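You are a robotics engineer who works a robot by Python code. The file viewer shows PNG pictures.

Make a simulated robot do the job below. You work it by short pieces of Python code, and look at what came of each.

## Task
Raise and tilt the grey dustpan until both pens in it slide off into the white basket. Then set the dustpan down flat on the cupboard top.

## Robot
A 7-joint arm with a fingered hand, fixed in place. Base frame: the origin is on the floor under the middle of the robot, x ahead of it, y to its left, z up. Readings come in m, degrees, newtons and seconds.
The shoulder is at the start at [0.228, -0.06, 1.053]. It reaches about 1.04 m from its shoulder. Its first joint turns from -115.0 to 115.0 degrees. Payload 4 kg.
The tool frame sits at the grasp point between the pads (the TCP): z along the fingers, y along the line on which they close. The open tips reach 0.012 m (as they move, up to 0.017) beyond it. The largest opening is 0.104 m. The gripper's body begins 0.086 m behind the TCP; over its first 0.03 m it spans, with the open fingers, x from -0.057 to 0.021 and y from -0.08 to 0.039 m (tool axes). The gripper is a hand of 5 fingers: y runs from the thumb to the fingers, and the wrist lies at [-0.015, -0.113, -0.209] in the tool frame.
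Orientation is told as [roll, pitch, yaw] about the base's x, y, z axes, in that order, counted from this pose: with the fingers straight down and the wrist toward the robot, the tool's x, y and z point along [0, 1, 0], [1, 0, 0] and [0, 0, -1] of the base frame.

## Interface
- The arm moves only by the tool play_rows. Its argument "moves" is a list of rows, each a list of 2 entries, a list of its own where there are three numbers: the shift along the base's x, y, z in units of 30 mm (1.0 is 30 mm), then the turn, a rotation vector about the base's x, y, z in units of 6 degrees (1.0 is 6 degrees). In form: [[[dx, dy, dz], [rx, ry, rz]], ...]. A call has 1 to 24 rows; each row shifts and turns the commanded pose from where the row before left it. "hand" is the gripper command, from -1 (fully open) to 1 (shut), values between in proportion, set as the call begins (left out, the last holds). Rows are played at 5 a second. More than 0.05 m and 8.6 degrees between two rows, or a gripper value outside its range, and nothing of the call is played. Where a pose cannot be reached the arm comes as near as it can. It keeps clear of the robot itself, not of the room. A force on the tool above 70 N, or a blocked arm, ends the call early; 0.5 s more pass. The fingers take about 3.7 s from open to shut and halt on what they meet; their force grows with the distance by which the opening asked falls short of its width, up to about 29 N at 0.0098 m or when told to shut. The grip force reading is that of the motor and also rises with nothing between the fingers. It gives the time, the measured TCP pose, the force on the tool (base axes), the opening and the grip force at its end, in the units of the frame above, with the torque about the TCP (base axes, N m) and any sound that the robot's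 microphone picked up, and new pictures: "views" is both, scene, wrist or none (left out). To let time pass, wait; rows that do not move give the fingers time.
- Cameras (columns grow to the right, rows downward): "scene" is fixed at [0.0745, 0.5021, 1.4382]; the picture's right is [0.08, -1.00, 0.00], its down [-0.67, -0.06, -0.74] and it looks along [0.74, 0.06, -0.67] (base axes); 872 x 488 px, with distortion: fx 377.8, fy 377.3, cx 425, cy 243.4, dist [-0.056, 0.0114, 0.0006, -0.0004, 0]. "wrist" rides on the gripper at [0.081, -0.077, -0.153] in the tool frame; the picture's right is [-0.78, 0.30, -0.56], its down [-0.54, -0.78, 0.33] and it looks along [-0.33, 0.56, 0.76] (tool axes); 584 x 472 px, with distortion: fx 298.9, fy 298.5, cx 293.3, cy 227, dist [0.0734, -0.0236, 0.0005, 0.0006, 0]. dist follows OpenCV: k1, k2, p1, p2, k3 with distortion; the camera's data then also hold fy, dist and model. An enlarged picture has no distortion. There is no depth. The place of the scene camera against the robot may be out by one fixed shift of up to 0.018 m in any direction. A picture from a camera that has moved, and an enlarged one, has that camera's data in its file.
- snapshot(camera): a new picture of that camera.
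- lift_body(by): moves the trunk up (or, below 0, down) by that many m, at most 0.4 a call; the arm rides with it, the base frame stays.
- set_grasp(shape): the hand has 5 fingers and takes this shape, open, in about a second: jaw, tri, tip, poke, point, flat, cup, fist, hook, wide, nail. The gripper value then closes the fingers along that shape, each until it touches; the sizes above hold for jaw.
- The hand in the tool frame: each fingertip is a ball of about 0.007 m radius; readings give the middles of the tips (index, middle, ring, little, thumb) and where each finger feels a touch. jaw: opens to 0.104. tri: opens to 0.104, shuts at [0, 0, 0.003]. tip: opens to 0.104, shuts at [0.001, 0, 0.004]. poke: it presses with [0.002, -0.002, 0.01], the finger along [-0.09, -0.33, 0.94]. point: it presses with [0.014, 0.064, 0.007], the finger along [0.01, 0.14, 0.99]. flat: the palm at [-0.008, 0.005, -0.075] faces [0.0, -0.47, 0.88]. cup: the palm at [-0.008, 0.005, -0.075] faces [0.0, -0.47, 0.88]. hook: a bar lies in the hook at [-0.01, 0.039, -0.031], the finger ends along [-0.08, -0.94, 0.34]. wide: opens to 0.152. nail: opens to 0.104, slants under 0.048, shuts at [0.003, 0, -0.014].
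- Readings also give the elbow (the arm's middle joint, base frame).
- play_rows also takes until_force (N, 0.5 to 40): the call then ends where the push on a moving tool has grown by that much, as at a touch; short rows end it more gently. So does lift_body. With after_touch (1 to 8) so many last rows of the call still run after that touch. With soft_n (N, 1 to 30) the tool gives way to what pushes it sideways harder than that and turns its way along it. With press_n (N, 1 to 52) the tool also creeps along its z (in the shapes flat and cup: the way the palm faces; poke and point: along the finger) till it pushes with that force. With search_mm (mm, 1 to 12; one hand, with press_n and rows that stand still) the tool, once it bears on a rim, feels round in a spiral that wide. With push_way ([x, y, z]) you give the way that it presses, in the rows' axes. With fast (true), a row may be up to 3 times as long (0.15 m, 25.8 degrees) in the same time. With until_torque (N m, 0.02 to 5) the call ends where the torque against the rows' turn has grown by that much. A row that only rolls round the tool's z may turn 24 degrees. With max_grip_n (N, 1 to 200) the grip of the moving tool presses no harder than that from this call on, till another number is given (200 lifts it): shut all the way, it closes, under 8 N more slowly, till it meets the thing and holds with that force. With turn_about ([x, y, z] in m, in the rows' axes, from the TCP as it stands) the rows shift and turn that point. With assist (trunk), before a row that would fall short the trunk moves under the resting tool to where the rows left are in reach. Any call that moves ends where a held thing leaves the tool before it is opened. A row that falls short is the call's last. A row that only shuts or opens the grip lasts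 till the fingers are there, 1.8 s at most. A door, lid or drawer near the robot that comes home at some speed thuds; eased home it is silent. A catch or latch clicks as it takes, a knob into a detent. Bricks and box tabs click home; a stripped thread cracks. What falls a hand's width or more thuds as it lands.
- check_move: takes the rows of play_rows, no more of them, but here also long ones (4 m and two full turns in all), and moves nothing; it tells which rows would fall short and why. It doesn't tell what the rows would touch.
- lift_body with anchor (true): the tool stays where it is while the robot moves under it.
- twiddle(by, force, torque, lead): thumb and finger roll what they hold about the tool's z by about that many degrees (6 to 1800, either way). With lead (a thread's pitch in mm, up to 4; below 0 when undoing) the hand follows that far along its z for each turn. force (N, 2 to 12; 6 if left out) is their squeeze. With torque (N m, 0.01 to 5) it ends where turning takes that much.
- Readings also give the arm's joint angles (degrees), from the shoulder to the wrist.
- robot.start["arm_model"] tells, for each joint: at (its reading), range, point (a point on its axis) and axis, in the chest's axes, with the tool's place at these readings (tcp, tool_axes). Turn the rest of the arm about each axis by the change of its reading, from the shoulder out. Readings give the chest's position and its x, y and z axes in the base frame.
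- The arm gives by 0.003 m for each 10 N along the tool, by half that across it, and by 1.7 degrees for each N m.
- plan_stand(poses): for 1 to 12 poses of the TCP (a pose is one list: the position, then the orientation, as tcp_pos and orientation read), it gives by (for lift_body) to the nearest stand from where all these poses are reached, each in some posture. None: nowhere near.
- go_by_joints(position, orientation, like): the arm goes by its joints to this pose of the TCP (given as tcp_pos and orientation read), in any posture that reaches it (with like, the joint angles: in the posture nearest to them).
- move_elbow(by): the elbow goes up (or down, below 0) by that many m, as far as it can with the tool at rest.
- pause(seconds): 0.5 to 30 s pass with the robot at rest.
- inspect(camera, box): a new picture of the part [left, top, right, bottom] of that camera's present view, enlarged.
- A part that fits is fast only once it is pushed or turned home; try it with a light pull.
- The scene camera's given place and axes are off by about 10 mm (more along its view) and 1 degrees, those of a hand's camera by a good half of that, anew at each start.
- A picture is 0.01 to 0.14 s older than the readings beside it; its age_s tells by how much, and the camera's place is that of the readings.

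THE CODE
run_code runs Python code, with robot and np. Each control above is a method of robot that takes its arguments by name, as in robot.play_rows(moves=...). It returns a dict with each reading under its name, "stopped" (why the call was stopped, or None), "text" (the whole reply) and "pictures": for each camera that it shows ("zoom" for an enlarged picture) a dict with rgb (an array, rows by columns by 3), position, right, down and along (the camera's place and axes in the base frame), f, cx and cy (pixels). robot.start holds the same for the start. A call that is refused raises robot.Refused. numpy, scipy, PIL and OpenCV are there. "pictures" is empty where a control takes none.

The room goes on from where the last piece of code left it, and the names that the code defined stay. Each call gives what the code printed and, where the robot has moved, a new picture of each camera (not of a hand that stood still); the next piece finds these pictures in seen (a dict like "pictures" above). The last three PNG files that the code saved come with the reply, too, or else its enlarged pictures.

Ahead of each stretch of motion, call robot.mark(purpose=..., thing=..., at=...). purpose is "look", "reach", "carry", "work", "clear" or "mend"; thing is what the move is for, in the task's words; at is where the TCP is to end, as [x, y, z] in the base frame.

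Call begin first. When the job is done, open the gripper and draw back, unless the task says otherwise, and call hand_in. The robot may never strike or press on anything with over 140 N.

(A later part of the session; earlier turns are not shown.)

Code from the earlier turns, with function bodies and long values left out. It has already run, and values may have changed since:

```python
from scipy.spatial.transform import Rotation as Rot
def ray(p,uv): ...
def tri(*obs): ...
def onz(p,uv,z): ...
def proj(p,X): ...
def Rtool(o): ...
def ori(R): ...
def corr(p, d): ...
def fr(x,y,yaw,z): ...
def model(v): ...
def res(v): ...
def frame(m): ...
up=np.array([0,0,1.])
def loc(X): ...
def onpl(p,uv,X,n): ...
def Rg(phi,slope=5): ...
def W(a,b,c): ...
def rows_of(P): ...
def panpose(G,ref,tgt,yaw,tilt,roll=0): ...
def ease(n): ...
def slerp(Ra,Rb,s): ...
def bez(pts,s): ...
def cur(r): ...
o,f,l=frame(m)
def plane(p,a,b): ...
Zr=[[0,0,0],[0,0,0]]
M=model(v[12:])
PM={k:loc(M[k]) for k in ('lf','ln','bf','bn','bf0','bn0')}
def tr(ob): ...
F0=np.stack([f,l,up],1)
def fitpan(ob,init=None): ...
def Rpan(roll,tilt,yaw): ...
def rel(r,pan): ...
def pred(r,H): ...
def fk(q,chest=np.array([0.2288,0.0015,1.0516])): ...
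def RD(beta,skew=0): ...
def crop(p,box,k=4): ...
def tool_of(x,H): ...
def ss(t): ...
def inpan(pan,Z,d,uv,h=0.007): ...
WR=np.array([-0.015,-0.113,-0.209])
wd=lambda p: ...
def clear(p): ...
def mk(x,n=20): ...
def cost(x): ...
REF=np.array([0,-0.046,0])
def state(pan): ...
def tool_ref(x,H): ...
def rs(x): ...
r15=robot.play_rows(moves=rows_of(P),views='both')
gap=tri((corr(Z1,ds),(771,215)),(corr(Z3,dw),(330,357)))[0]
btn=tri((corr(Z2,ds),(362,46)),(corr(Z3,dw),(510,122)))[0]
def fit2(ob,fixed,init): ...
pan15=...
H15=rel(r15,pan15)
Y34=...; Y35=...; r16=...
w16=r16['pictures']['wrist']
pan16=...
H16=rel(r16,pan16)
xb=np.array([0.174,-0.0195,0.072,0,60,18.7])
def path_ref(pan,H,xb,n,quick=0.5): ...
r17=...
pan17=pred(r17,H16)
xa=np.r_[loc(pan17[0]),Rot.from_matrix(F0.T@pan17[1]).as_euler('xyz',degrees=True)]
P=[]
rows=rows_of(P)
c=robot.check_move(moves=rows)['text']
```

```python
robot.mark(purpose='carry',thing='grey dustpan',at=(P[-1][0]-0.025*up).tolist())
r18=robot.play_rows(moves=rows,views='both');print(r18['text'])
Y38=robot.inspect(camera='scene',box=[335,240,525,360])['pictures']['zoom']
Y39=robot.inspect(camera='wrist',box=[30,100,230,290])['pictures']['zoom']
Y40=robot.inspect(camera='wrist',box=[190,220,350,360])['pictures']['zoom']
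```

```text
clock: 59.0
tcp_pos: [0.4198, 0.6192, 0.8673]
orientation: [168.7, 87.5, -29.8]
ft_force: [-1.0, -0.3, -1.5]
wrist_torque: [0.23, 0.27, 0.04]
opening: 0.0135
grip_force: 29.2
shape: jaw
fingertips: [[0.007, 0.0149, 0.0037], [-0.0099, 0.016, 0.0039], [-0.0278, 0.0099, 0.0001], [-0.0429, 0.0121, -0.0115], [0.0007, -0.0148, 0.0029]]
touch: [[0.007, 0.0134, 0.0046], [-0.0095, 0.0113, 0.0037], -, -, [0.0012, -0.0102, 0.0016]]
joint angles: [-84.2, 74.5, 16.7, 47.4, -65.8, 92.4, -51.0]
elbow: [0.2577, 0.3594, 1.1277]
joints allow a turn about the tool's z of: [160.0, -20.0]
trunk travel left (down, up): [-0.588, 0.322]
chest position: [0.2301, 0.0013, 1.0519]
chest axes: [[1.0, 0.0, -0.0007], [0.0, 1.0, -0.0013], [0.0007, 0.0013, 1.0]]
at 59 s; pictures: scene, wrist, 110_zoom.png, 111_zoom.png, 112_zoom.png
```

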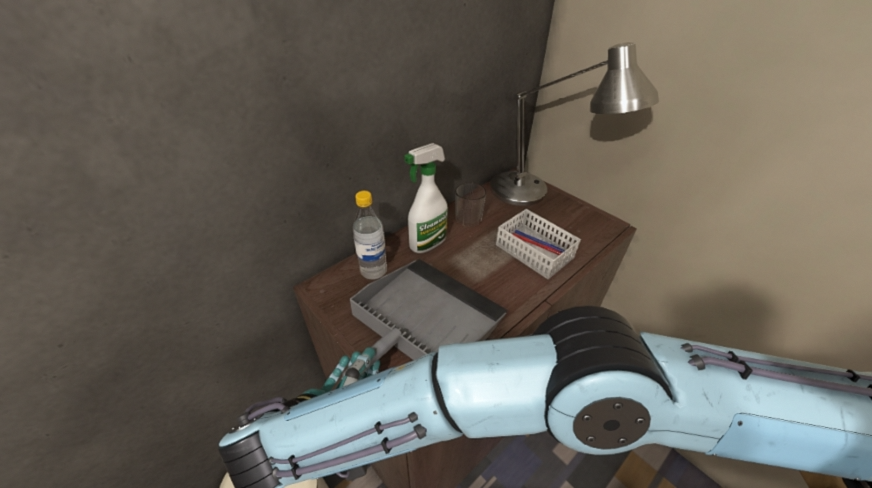

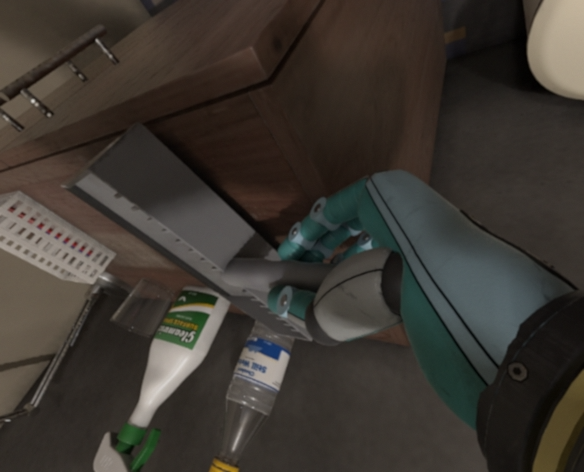

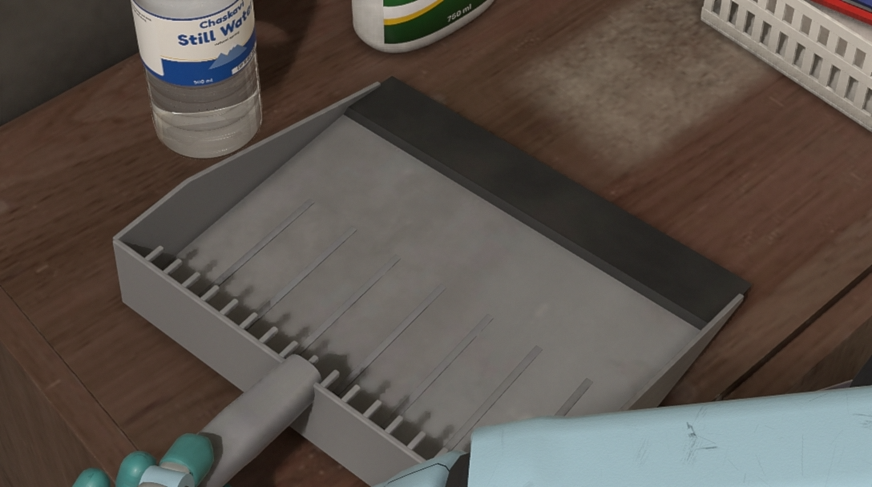

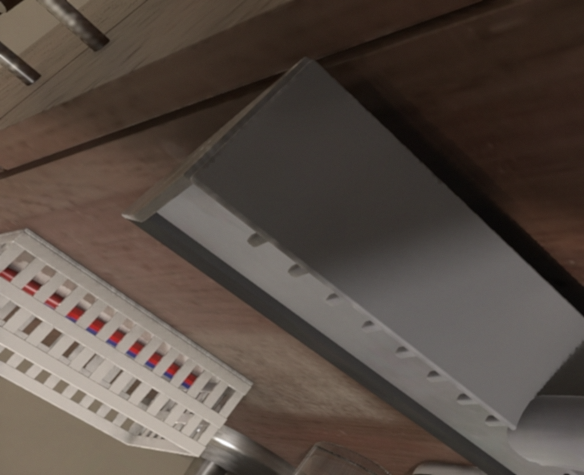

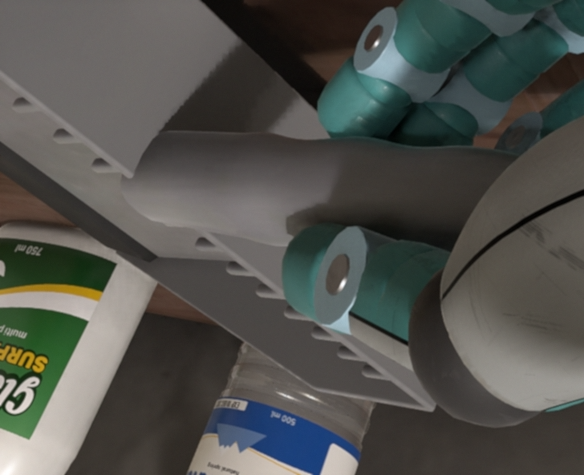

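```python
pan18=fitpan([('s',Y38,'lf',(393,77)),('s',Y38,'ln',(751,286)),('s',Y38,'bf',(112,238)),('s',Y38,'bf0',(123,300)),('s',Y38,'lfi',(345,112)),('s',Y38,'rib1',(398,259)),('s',Y38,'rib2',(355,230)),('s',Y38,'root',(315,385)),('w',Y39,'bn0',(306,56)),('w',Y39,'bn',(184,175)),('w',Y39,'wn',(123,215)),('w',Y40,'root',(130,177)),('w',Y40,'bf',(436,411))],np.array([-0.03,0.01,0.02,0,0,10]))
for k in PM:print(k,loc(pan18[0]+pan18[1]@PM[k]))
H18=rel(r18,pan18);E=tool_of(np.array([-0.032,0.018,0.0,0,0.3,9]),H18);print(E[0],loc(E[0]),wd(E),loc(cur(r18)[0]))
```

```text
pan lip (f,l,up), roll,tilt,yaw [-0.0349  0.0192  0.0112  1.369   0.989  10.1064] sd [0.0004 0.0006 0.0008 0.1998 0.1978 0.1433] res [ 0.2  0.2 -1.4 -0.5  0.6  1.1  0.6  0.5  0.4  0.2 -0.1 -1.  -0.4  0.1
 -1.9 -0.1  0.7 -0.5  0.  -0.4 -0.3 -0.6 -1.6  0.7 -2.2 -0.2]
lf [-0.056   0.1381  0.0151]
ln [-0.0137 -0.0998  0.0093]
bf [-0.2671  0.1011  0.0666]
bn [-0.2242 -0.1402  0.0608]
bf0 [-0.2681  0.1021  0.0179]
bn0 [-0.2252 -0.1392  0.012 ]
hole [-0.3567 -0.0403  0.0791]
root [-0.2447 -0.0296  0.0651]
lfi [-0.0991  0.1298  0.0208]
rib1 [-0.1441  0.0303  0.018 ]
rib2 [-0.1493  0.0603  0.0175]
wn [-0.0237 -0.1022  0.0103]
[0.4243 0.6224 0.8528] [-0.3159 -0.0329  0.0581] 0.7768211513699745 [-0.3168 -0.0384  0.0726]
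at 59 s; pictures: none, as the robot has not moved
```

```python
T18,RT18=cur(r18);Te=E[0].copy();Te[2]=0.8505
P=[(T18+(Te-T18)*s,slerp(RT18,E[1],min(1,s*1.3))) for s in ease(6)]
robot.mark(purpose='carry',thing='grey dustpan',at=Te.tolist())
r19=robot.play_rows(moves=rows_of(P),until_force=6,views='both');print(r19['text'])
```

```text
clock: 60.6
tcp_pos: [0.4262, 0.6226, 0.8513]
orientation: [139.7, 86.9, -59.9]
ft_force: [-0.6, -0.4, -1.9]
wrist_torque: [0.16, 0.26, 0.0]
opening: 0.0135
grip_force: 28.8
shape: jaw
fingertips: [[0.007, 0.0149, 0.0037], [-0.0099, 0.016, 0.0039], [-0.0278, 0.0099, 0.0001], [-0.0429, 0.0121, -0.0115], [0.0007, -0.0148, 0.0029]]
touch: [[0.0064, 0.0128, 0.0048], [-0.0095, 0.0118, 0.0041], -, -, [0.002, -0.0101, 0.0019]]
joint angles: [-84.4, 78.5, 16.5, 41.3, -65.2, 94.1, -53.9]
elbow: [0.2569, 0.3622, 1.0978]
joints allow a turn about the tool's z of: [160.0, -10.0]
trunk travel left (down, up): [-0.588, 0.322]
chest position: [0.2301, 0.0014, 1.0519]
chest axes: [[1.0, 0.0, -0.0007], [0.0, 1.0, -0.0013], [0.0007, 0.0013, 1.0]]
at 61 s; pictures: scene, wrist
```

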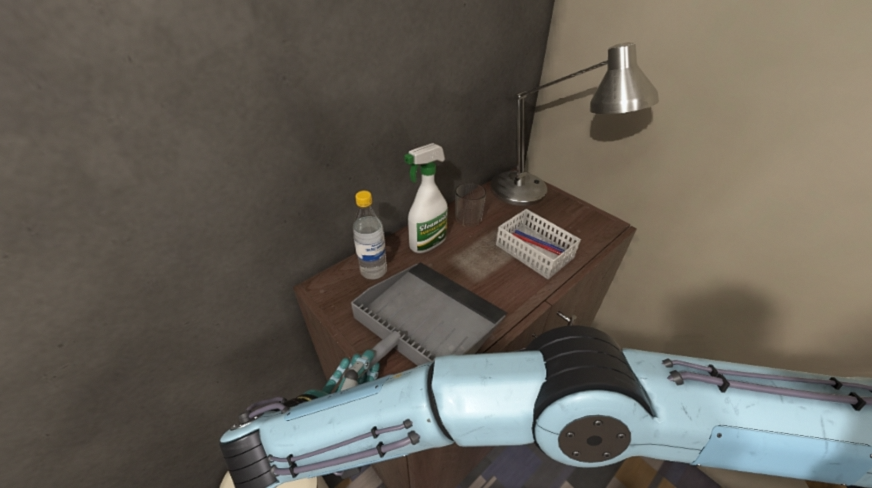

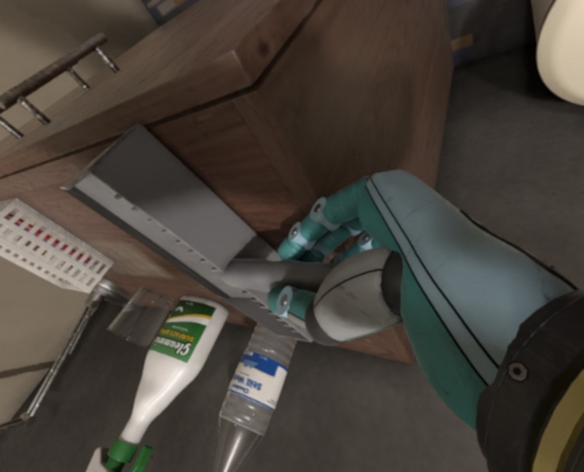

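```python
T19,RT19=cur(r19)
Tend=T19-0.085*f-0.10*l+0.07*up
robot.mark(purpose='clear',thing='grey dustpan',at=Tend.tolist())
r20=robot.play_rows(moves=[[[0,0,-0.04],[0,0,0]]]+[Zr]*5,hand=1-2*0.04/0.104,views='both');print(r20['text'])
T20,RT20=cur(r20);pan20=pred(r19,H18)
ha=pan20[0]+pan20[1]@np.array([-0.335,0,0.056]);hb=pan20[0]+pan20[1]@np.array([-0.215,0,0.044]);ha[2]=0.854;hb[2]=0.843
Rend=Rot.from_rotvec(up*np.radians(10)).as_matrix()@RT20
PO=[(bez([T20,T20-0.04*f-0.035*l+0.003*up,T20-0.085*f-0.085*l+0.003*up,Tend],s),slerp(RT20,Rend,s)) for s in ease(14)]
for p in PO:print(loc(p[0]),round(wd(p),3),round(clear(p),3))
print(robot.check_move(moves=rows_of(PO))['text'])
```

```text
clock: 62.1
tcp_pos: [0.4257, 0.6227, 0.8508]
orientation: [139.3, 86.9, -60.3]
ft_force: [0.4, -0.5, 3.2]
mean force: [-0.27, -0.02, 0.52]
wrist_torque: [0.02, 0.03, 0.02]
opening: 0.0413
grip_force: 0.0
shape: jaw
fingertips: [[0.0058, 0.0262, 0.0036], [-0.0104, 0.026, 0.004], [-0.0277, 0.0281, 0.0002], [-0.042, 0.0284, -0.0121], [0.0003, -0.0287, 0.0026]]
touch: [-, [-0.0095, 0.0503, -0.0098], -, -, -]
joint angles: [-84.5, 78.6, 16.4, 41.1, -65.2, 94.1, -53.9]
elbow: [0.2594, 0.3627, 1.1004]
joints allow a turn about the tool's z of: [160.0, -10.0]
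trunk travel left (down, up): [-0.588, 0.322]
chest position: [0.2299, 0.0012, 1.0519]
chest axes: [[1.0, 0.0, -0.0005], [0.0, 1.0, -0.0011], [0.0005, 0.0011, 1.0]]
[-0.3151 -0.0317  0.0561] 0.777 0.006
[-0.3193 -0.0354  0.0564] 0.776 0.007
[-0.3255 -0.0411  0.0568] 0.775 0.007
[-0.3335 -0.0485  0.0575] 0.773 0.008
[-0.3428 -0.0575  0.0585] 0.771 0.01
[-0.3528 -0.0676  0.0602] 0.769 0.011
[-0.3629 -0.0784  0.063 ] 0.767 0.016
[-0.3726 -0.0892  0.0672] 0.764 0.025
[-0.3811 -0.0995  0.0731] 0.76 0.035
[-0.3882 -0.1086  0.0807] 0.757 0.045
[-0.3934 -0.1164  0.09  ] 0.753 0.054
[-0.3969 -0.1225  0.1003] 0.749 0.062
[-0.3988 -0.1269  0.1106] 0.745 0.068
[-0.3996 -0.1298  0.1199] 0.742 0.071
[-0.3997 -0.1314  0.1266] 0.739 0.077
every row is in reach
fingertips at the last pose, as now bent (base frame): [[0.299, 0.604, 0.894], [0.302, 0.621, 0.894], [0.301, 0.638, 0.891], [0.291, 0.654, 0.889], [0.297, 0.613, 0.949]]
at 62 s; pictures: scene, wrist
```

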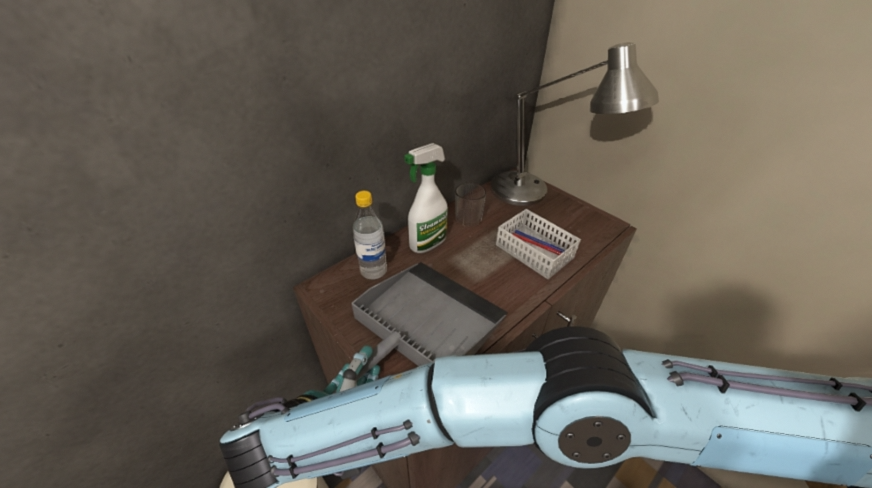

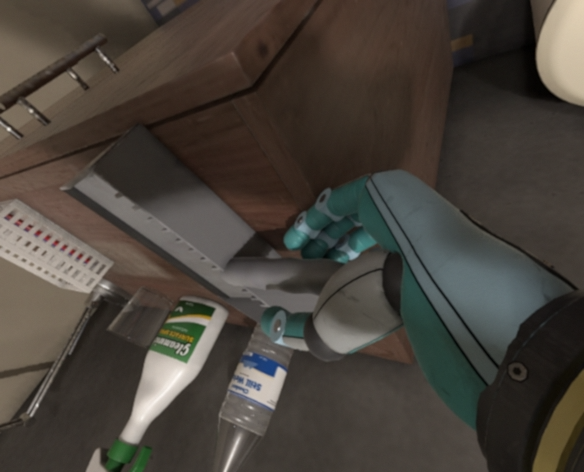

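```python
cp=[T20,T20-0.04*f-0.035*l+0.004*up,T20-0.085*f-0.085*l+0.003*up,Tend]
mkp=lambda S_:[(bez(cp,s),slerp(RT20,Rend,s)) for s in S_]
r21=robot.play_rows(moves=rows_of(mkp(0.25*ease(4))));print(r21['ft_force'],r21.get('touch'),r21['stopped'])
if not r21['stopped']:
    r22=robot.play_rows(moves=rows_of(mkp(0.25+0.75*ease(11))),hand=-1,views='both');print(r22['text'])
    Y41=robot.inspect(camera='scene',box=[325,240,535,390])['pictures']['zoom']
    Y42=robot.inspect(camera='scene',box=[460,170,650,300])['pictures']['zoom']
    Y43=robot.inspect(camera='wrist',box=[0,80,360,370])['pictures']['zoom']
```

```text
[-0.4, -0.7, -0.7] None None
clock: 66.0
tcp_pos: [0.2944, 0.6117, 0.9197]
orientation: [139.4, 86.7, -50.4]
ft_force: [-1.0, 0.9, 0.3]
wrist_torque: [-0.04, 0.03, -0.03]
opening: 0.0988
grip_force: 0.0
shape: jaw
fingertips: [[0.0055, 0.0584, 0.0034], [-0.011, 0.0578, 0.0036], [-0.0282, 0.0596, -0.0001], [-0.0426, 0.0579, -0.0193], [0.0004, -0.0597, 0.002]]
joint angles: [-91.5, 66.8, 21.5, 57.6, -66.5, 96.0, -48.4]
elbow: [0.2055, 0.3462, 1.1845]
joints allow a turn about the tool's z of: [20.0, -30.0]
trunk travel left (down, up): [-0.588, 0.322]
chest position: [0.2298, 0.0012, 1.0522]
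chest axes: [[1.0, 0.0, -0.0005], [0.0, 1.0, -0.0011], [0.0005, 0.0011, 1.0]]
at 66 s; pictures: scene, wrist, 121_zoom.png, 122_zoom.png, 123_zoom.png
```

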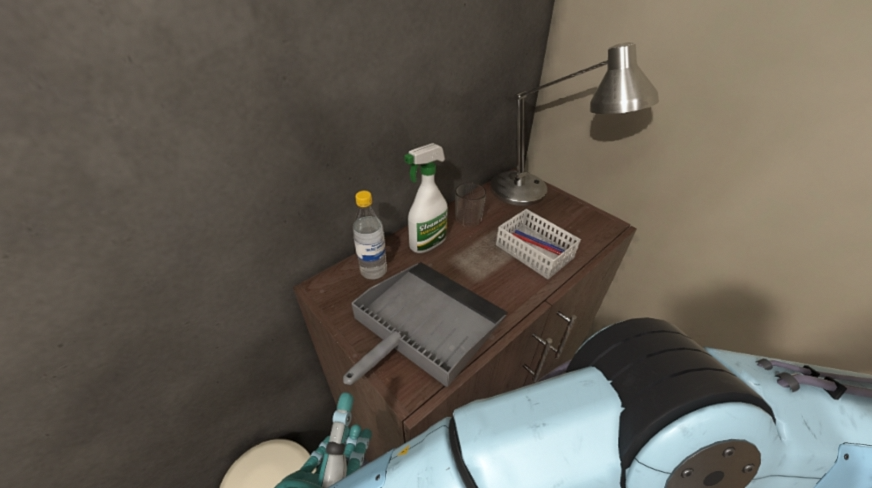

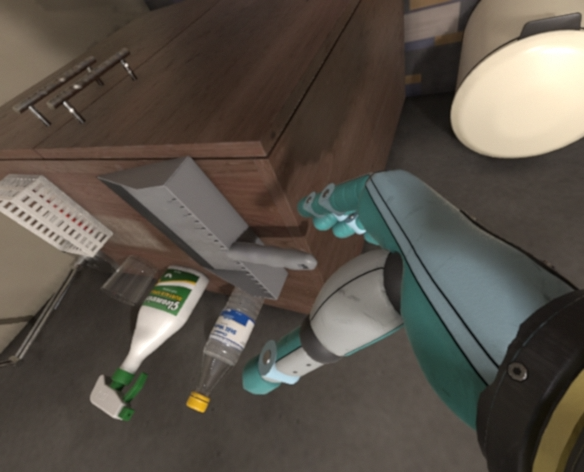

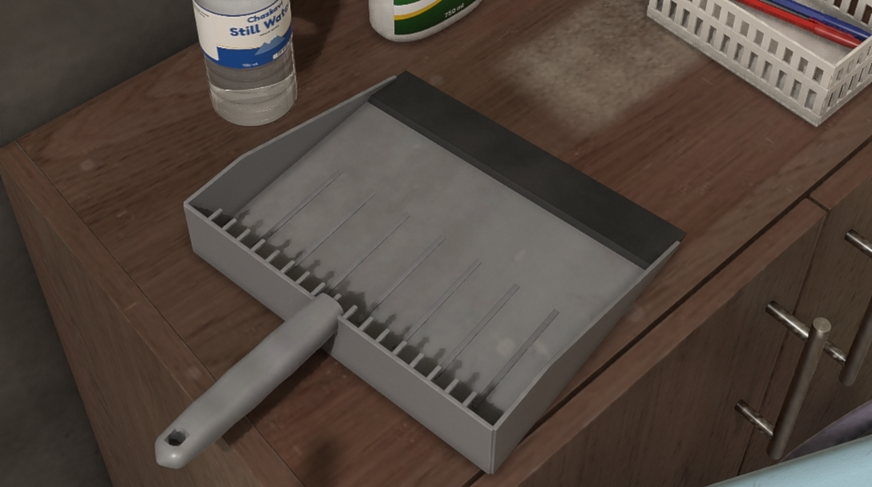

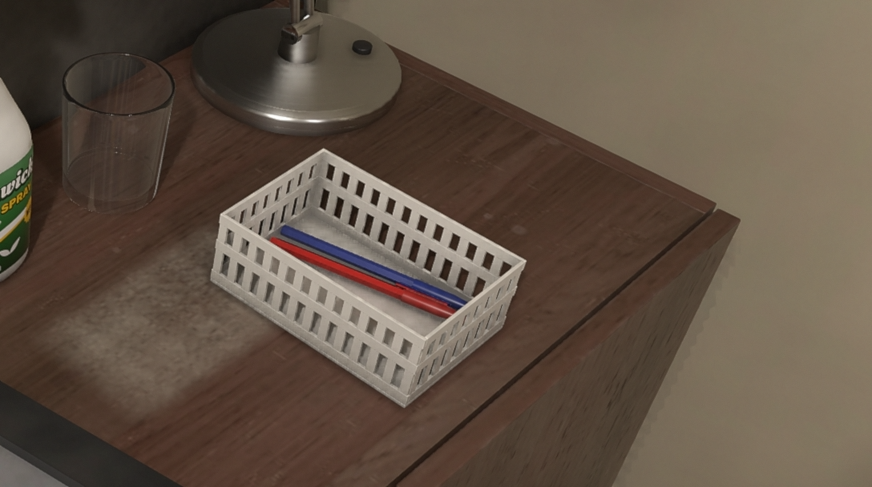

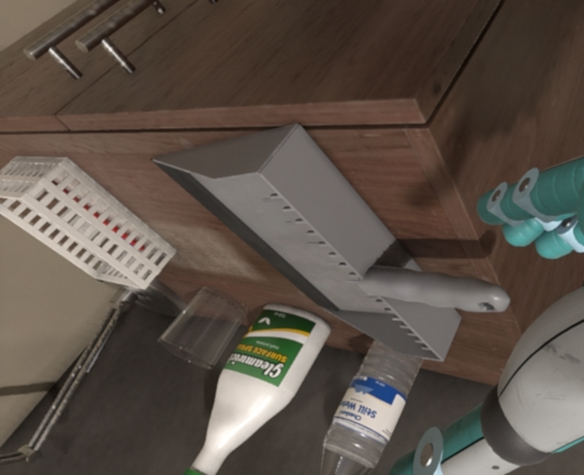

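```python
panF=fitpan([('s',Y41,'lf',(406,71)),('s',Y41,'ln',(686,235)),('s',Y41,'bf',(183,203)),('s',Y41,'bf0',(193,248)),('s',Y41,'bn',(495,429)),('s',Y41,'bn0',(492,474)),('s',Y41,'hole',(177,437)),('w',Y43,'bn0',(297,122)),('w',Y43,'bn',(260,174)),('w',Y43,'bf',(444,361))],np.array([-0.03,0.01,0.0,0,0,9]))
print(clear(cur(r22)))
```

```text
pan lip (f,l,up), roll,tilt,yaw [-0.031   0.0203 -0.0006  0.3448 -0.021   9.561 ] sd [0.0007 0.001  0.0014 0.285  0.2762 0.1501] res [-0.1 -0.1 -0.8 -1.   0.4 -0.3  0.5  1.1 -0.6  1.1 -0.6  0.6  0.6 -0.9
 -0.1  0.5 -1.3 -0.  -0.7  0.6]
0.0758531250317549
at 66 s; pictures: none, as the robot has not moved
```

Request:
hand_in()

```text
Handed in.
```

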